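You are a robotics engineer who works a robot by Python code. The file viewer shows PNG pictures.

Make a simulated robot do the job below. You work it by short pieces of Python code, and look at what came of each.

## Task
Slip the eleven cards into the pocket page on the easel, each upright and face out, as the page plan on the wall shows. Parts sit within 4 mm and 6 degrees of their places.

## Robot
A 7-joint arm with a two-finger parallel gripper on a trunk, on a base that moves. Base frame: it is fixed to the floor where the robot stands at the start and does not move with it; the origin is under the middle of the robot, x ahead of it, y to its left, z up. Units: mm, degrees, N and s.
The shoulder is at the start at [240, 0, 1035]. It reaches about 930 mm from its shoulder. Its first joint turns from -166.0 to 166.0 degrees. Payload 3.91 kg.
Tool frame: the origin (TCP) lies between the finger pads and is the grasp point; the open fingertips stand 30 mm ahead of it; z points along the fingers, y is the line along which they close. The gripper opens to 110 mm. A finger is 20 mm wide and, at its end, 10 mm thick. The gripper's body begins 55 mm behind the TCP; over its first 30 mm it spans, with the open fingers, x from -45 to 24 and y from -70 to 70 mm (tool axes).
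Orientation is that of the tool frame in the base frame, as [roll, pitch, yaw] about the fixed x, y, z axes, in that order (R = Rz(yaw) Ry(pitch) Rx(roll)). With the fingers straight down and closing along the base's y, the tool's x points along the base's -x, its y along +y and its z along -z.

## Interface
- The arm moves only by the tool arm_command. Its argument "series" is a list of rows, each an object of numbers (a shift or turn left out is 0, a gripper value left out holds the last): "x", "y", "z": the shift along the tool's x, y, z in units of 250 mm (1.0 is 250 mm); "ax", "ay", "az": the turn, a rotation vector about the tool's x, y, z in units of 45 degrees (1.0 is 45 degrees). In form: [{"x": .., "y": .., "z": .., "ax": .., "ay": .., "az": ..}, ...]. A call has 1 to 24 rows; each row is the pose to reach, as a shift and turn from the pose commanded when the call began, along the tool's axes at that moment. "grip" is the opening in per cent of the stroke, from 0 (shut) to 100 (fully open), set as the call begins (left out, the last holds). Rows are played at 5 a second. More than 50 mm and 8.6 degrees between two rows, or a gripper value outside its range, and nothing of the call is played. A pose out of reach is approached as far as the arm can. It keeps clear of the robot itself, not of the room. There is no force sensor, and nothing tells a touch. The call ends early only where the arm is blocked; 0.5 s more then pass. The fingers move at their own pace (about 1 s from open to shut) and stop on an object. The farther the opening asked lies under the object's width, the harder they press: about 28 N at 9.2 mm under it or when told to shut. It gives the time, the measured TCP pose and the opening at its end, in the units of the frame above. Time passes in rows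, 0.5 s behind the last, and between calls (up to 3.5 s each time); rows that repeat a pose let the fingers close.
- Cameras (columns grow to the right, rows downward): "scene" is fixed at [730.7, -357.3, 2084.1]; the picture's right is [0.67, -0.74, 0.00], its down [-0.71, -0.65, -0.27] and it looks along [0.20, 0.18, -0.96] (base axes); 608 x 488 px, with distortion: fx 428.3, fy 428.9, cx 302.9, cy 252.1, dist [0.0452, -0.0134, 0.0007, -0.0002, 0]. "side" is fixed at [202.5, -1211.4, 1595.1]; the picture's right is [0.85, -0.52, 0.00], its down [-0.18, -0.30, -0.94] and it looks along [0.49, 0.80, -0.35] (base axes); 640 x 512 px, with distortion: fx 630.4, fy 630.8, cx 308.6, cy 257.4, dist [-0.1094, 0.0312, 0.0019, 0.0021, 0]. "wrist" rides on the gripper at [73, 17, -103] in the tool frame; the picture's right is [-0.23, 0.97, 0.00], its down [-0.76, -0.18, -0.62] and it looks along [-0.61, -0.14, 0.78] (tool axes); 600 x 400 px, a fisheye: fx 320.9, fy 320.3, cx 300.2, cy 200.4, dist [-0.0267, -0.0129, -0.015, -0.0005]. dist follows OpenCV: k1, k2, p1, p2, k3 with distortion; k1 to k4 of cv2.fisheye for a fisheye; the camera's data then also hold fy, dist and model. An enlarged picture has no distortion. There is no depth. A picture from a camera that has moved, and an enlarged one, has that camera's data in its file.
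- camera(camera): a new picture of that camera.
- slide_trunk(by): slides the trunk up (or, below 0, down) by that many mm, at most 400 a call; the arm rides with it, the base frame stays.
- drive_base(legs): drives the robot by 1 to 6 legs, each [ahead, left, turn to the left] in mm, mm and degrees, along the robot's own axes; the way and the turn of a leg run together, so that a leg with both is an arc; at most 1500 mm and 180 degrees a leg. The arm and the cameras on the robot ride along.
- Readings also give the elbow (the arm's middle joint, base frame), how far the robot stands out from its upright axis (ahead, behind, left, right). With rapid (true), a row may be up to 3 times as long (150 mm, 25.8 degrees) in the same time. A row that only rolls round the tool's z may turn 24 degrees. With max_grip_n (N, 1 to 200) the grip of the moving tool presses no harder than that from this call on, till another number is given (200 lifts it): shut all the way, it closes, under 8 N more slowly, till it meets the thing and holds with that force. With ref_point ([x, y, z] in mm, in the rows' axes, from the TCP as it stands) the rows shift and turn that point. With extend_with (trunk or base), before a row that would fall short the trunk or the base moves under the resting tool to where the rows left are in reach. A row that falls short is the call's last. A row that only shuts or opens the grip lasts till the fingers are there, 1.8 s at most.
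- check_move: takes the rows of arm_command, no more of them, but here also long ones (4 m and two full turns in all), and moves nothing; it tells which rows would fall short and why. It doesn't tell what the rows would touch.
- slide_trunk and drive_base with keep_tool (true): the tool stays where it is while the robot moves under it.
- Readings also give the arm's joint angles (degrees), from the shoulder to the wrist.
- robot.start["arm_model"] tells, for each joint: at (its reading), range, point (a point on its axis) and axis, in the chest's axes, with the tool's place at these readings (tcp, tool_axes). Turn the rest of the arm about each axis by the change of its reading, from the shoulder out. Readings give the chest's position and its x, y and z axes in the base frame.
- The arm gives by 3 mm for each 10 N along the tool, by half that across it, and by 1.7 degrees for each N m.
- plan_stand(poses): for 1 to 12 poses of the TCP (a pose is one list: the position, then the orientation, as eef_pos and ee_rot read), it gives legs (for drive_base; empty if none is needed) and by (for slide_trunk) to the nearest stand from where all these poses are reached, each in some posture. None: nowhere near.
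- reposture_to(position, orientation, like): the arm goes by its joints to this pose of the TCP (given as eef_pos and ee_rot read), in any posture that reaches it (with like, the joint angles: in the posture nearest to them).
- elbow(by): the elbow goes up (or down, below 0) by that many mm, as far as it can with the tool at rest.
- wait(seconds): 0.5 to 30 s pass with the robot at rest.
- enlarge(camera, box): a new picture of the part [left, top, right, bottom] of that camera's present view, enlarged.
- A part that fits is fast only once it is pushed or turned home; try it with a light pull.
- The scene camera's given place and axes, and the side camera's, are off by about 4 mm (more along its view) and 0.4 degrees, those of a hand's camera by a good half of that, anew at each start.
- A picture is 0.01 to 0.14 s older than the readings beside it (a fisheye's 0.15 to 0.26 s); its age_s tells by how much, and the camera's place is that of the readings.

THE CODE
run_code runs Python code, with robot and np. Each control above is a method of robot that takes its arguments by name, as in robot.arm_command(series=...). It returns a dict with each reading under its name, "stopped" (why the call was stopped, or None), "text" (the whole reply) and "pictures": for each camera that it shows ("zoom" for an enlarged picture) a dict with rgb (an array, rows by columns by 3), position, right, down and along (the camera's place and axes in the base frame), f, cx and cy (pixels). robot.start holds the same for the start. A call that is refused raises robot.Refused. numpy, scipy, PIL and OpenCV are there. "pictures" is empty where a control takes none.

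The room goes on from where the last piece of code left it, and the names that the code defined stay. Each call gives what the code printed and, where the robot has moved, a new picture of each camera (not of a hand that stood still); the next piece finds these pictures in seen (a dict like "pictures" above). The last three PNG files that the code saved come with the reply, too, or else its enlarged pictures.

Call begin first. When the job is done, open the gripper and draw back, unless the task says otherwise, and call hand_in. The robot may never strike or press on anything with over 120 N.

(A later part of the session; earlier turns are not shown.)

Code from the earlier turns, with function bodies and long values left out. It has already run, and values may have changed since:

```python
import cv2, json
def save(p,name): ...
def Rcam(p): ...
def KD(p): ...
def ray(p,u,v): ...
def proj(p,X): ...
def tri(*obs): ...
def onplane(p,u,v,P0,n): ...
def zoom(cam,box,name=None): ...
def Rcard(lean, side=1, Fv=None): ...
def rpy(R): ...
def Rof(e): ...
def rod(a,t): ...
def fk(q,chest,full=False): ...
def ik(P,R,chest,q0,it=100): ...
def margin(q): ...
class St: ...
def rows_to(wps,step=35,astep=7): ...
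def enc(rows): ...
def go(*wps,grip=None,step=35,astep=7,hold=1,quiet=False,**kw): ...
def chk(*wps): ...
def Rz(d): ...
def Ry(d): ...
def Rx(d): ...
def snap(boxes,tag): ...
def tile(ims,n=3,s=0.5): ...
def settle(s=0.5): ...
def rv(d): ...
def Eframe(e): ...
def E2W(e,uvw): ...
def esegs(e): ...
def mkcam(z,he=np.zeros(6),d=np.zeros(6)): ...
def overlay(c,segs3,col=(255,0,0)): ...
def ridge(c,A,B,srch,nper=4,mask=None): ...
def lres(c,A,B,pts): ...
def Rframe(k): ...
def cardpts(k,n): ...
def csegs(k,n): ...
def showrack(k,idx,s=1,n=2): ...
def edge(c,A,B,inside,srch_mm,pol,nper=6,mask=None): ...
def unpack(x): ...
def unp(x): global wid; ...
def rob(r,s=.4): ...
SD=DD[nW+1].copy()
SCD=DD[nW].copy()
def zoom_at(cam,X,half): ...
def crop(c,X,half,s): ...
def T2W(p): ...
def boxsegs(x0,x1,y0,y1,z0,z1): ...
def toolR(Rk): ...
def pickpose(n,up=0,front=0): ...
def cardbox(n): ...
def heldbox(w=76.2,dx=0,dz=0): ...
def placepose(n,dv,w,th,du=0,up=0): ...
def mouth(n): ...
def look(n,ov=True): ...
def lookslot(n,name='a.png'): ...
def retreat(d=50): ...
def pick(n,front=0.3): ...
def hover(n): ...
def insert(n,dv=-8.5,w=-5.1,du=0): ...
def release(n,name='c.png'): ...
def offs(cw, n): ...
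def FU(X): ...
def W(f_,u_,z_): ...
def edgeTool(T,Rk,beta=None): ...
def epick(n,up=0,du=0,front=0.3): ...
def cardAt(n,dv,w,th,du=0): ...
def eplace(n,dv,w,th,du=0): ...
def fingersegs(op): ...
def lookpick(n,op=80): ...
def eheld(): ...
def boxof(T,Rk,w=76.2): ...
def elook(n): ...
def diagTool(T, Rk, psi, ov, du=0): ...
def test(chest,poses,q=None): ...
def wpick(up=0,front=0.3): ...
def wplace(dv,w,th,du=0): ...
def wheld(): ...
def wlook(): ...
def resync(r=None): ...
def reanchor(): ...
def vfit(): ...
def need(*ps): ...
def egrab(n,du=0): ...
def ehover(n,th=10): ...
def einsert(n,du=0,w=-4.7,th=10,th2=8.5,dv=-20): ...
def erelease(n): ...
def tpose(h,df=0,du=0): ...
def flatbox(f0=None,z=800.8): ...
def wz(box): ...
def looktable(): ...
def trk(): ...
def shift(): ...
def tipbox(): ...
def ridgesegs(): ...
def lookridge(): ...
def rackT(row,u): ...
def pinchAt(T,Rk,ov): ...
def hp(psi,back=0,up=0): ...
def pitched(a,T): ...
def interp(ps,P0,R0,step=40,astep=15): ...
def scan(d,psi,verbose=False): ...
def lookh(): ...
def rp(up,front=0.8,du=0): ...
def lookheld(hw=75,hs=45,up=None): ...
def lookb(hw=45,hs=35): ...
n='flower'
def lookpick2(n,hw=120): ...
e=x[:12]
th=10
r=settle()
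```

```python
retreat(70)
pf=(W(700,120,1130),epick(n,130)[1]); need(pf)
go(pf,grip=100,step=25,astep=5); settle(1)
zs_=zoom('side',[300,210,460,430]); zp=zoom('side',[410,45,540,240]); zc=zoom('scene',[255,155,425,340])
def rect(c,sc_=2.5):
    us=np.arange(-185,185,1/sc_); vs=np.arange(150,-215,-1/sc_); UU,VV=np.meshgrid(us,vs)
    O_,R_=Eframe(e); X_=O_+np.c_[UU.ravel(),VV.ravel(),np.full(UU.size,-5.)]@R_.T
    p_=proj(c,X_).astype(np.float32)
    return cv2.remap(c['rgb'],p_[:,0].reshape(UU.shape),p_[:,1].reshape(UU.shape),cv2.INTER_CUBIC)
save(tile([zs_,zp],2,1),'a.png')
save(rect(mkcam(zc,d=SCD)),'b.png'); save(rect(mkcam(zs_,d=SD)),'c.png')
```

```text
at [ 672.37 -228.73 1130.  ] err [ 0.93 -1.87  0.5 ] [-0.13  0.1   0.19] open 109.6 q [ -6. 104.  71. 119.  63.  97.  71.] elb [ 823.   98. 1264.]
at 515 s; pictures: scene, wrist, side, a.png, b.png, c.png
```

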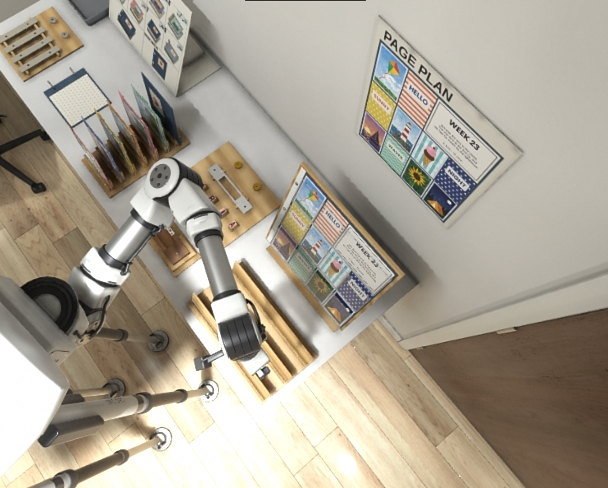

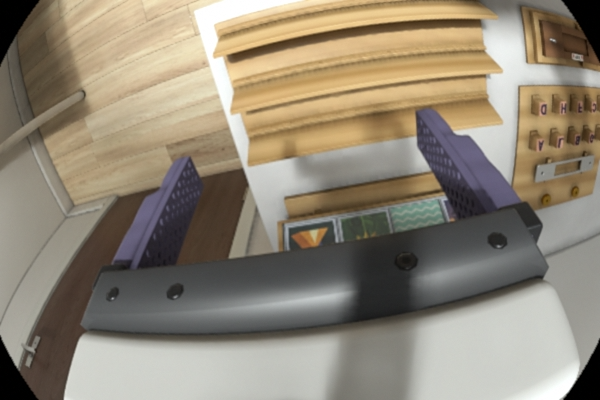

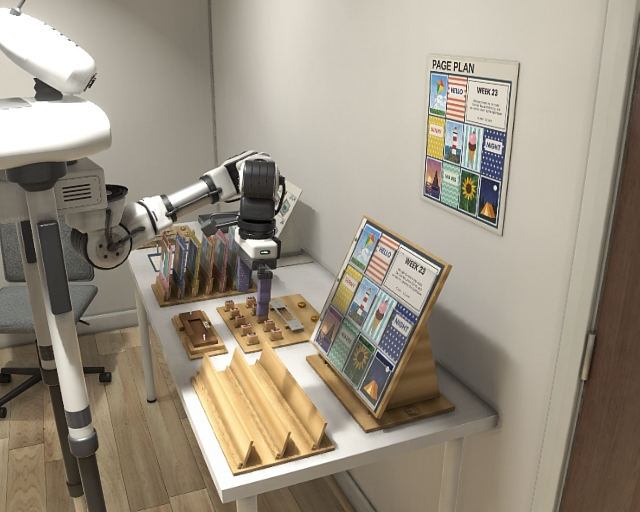

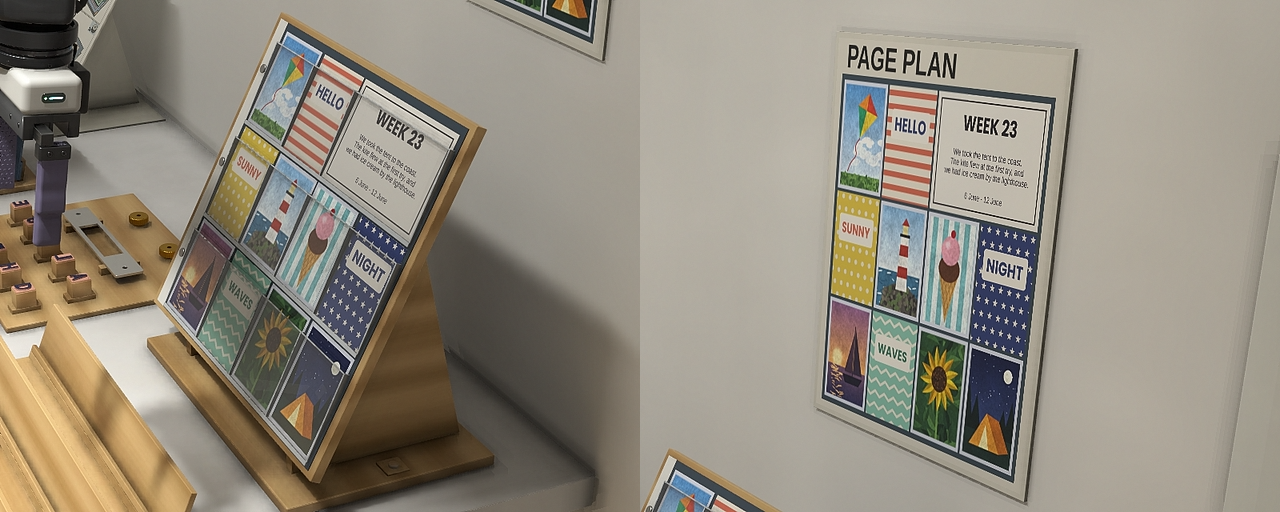

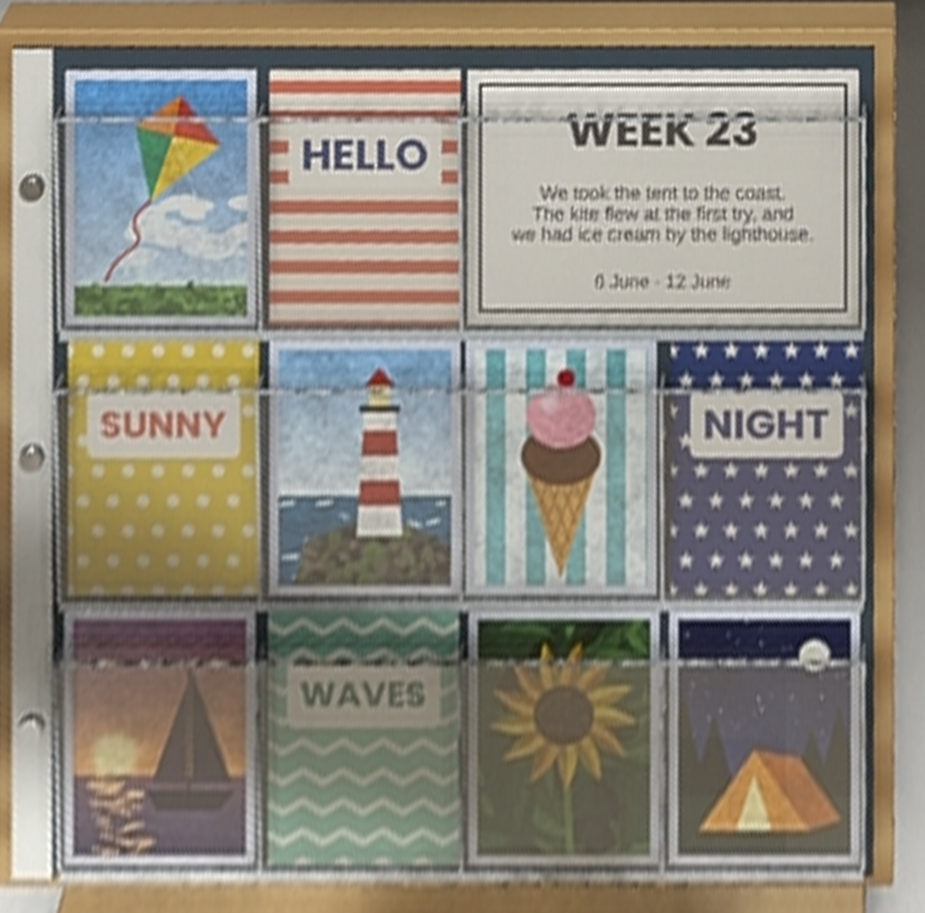

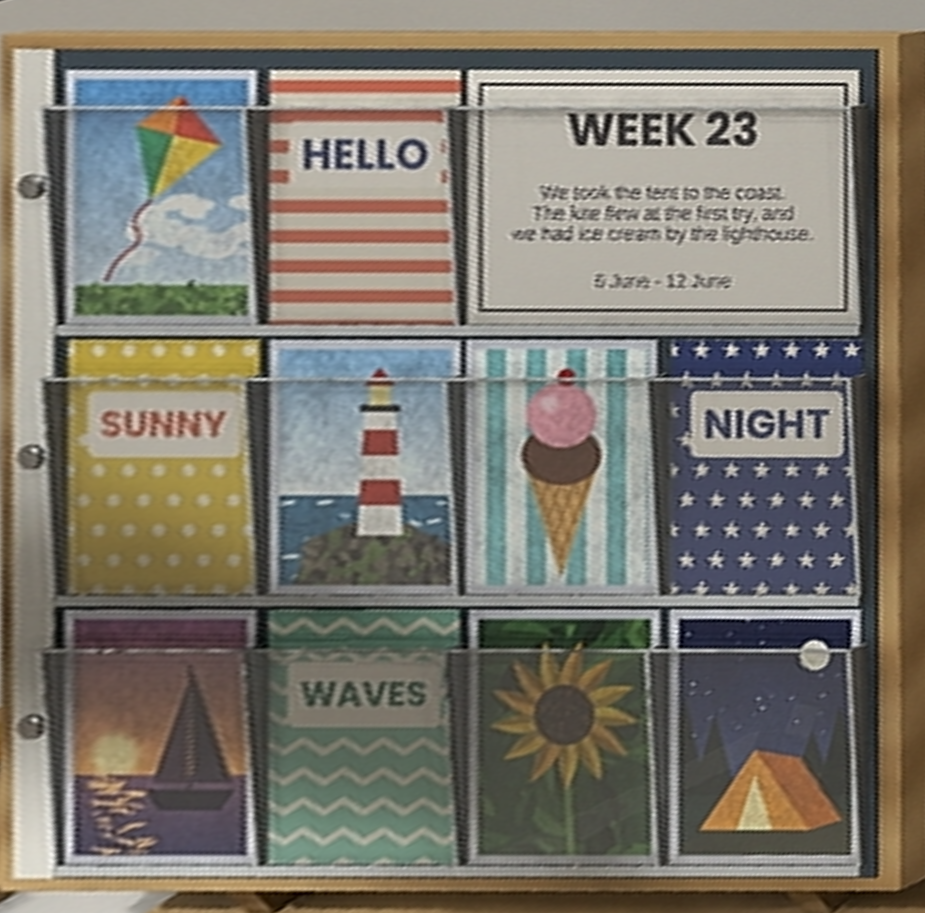

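```python
now=robot.camera(camera='side')['pictures']['side']; now2=robot.camera(camera='scene')['pictures']['scene']
a0=robot.start['pictures']['side']['rgb'][150:512,100:520]; a1=now['rgb'][150:512,100:520]
save(tile([a0,a1],2,1.6),'a.png')
save(tile([robot.start['pictures']['scene']['rgb'][:420,:440],now2['rgb'][:420,:440]],2,1.5),'b.png')
```

```text
at 515 s; pictures: a.png, b.png
```

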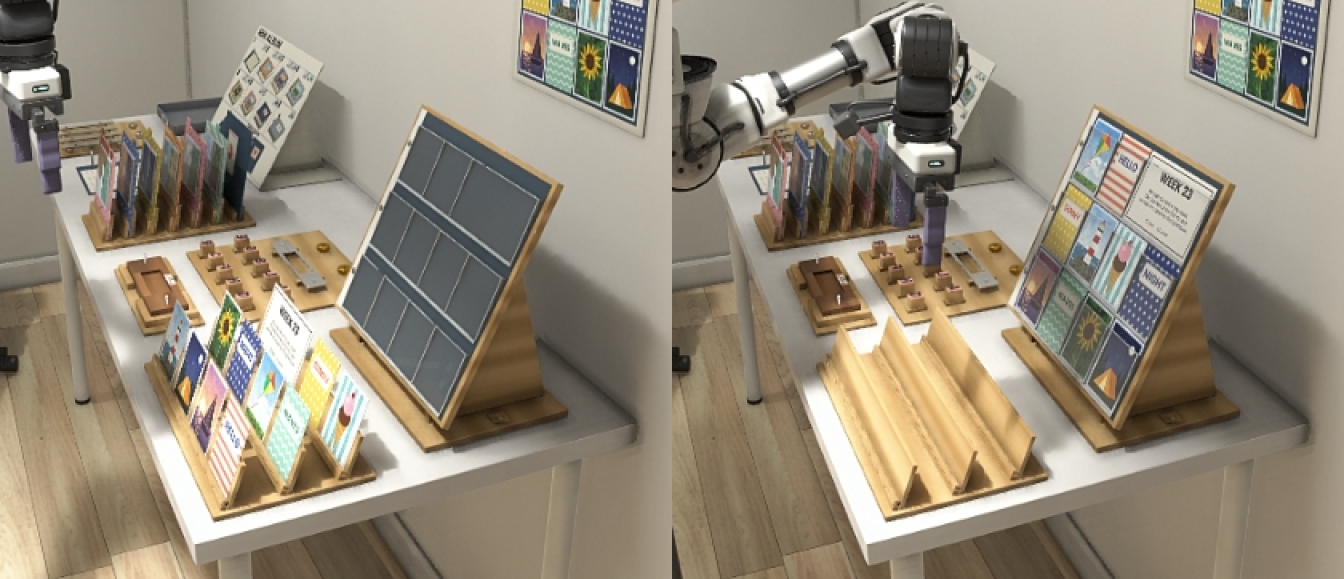

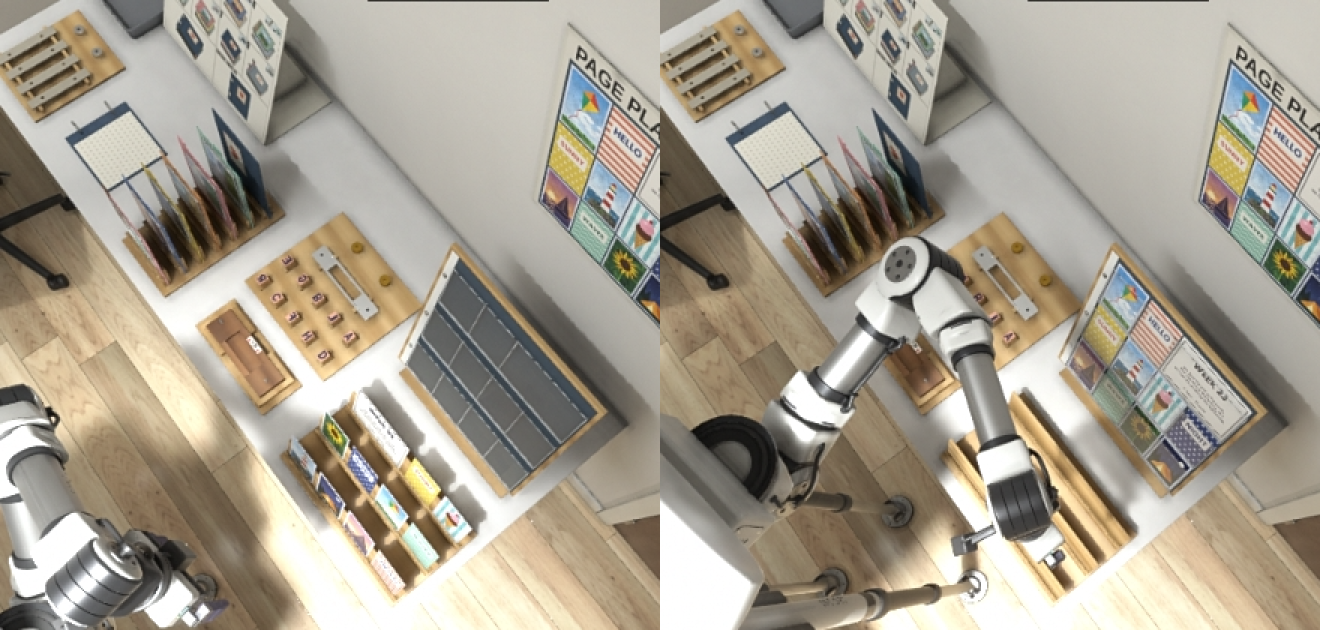

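Request:
hand_in()

```text
Handed in.
```

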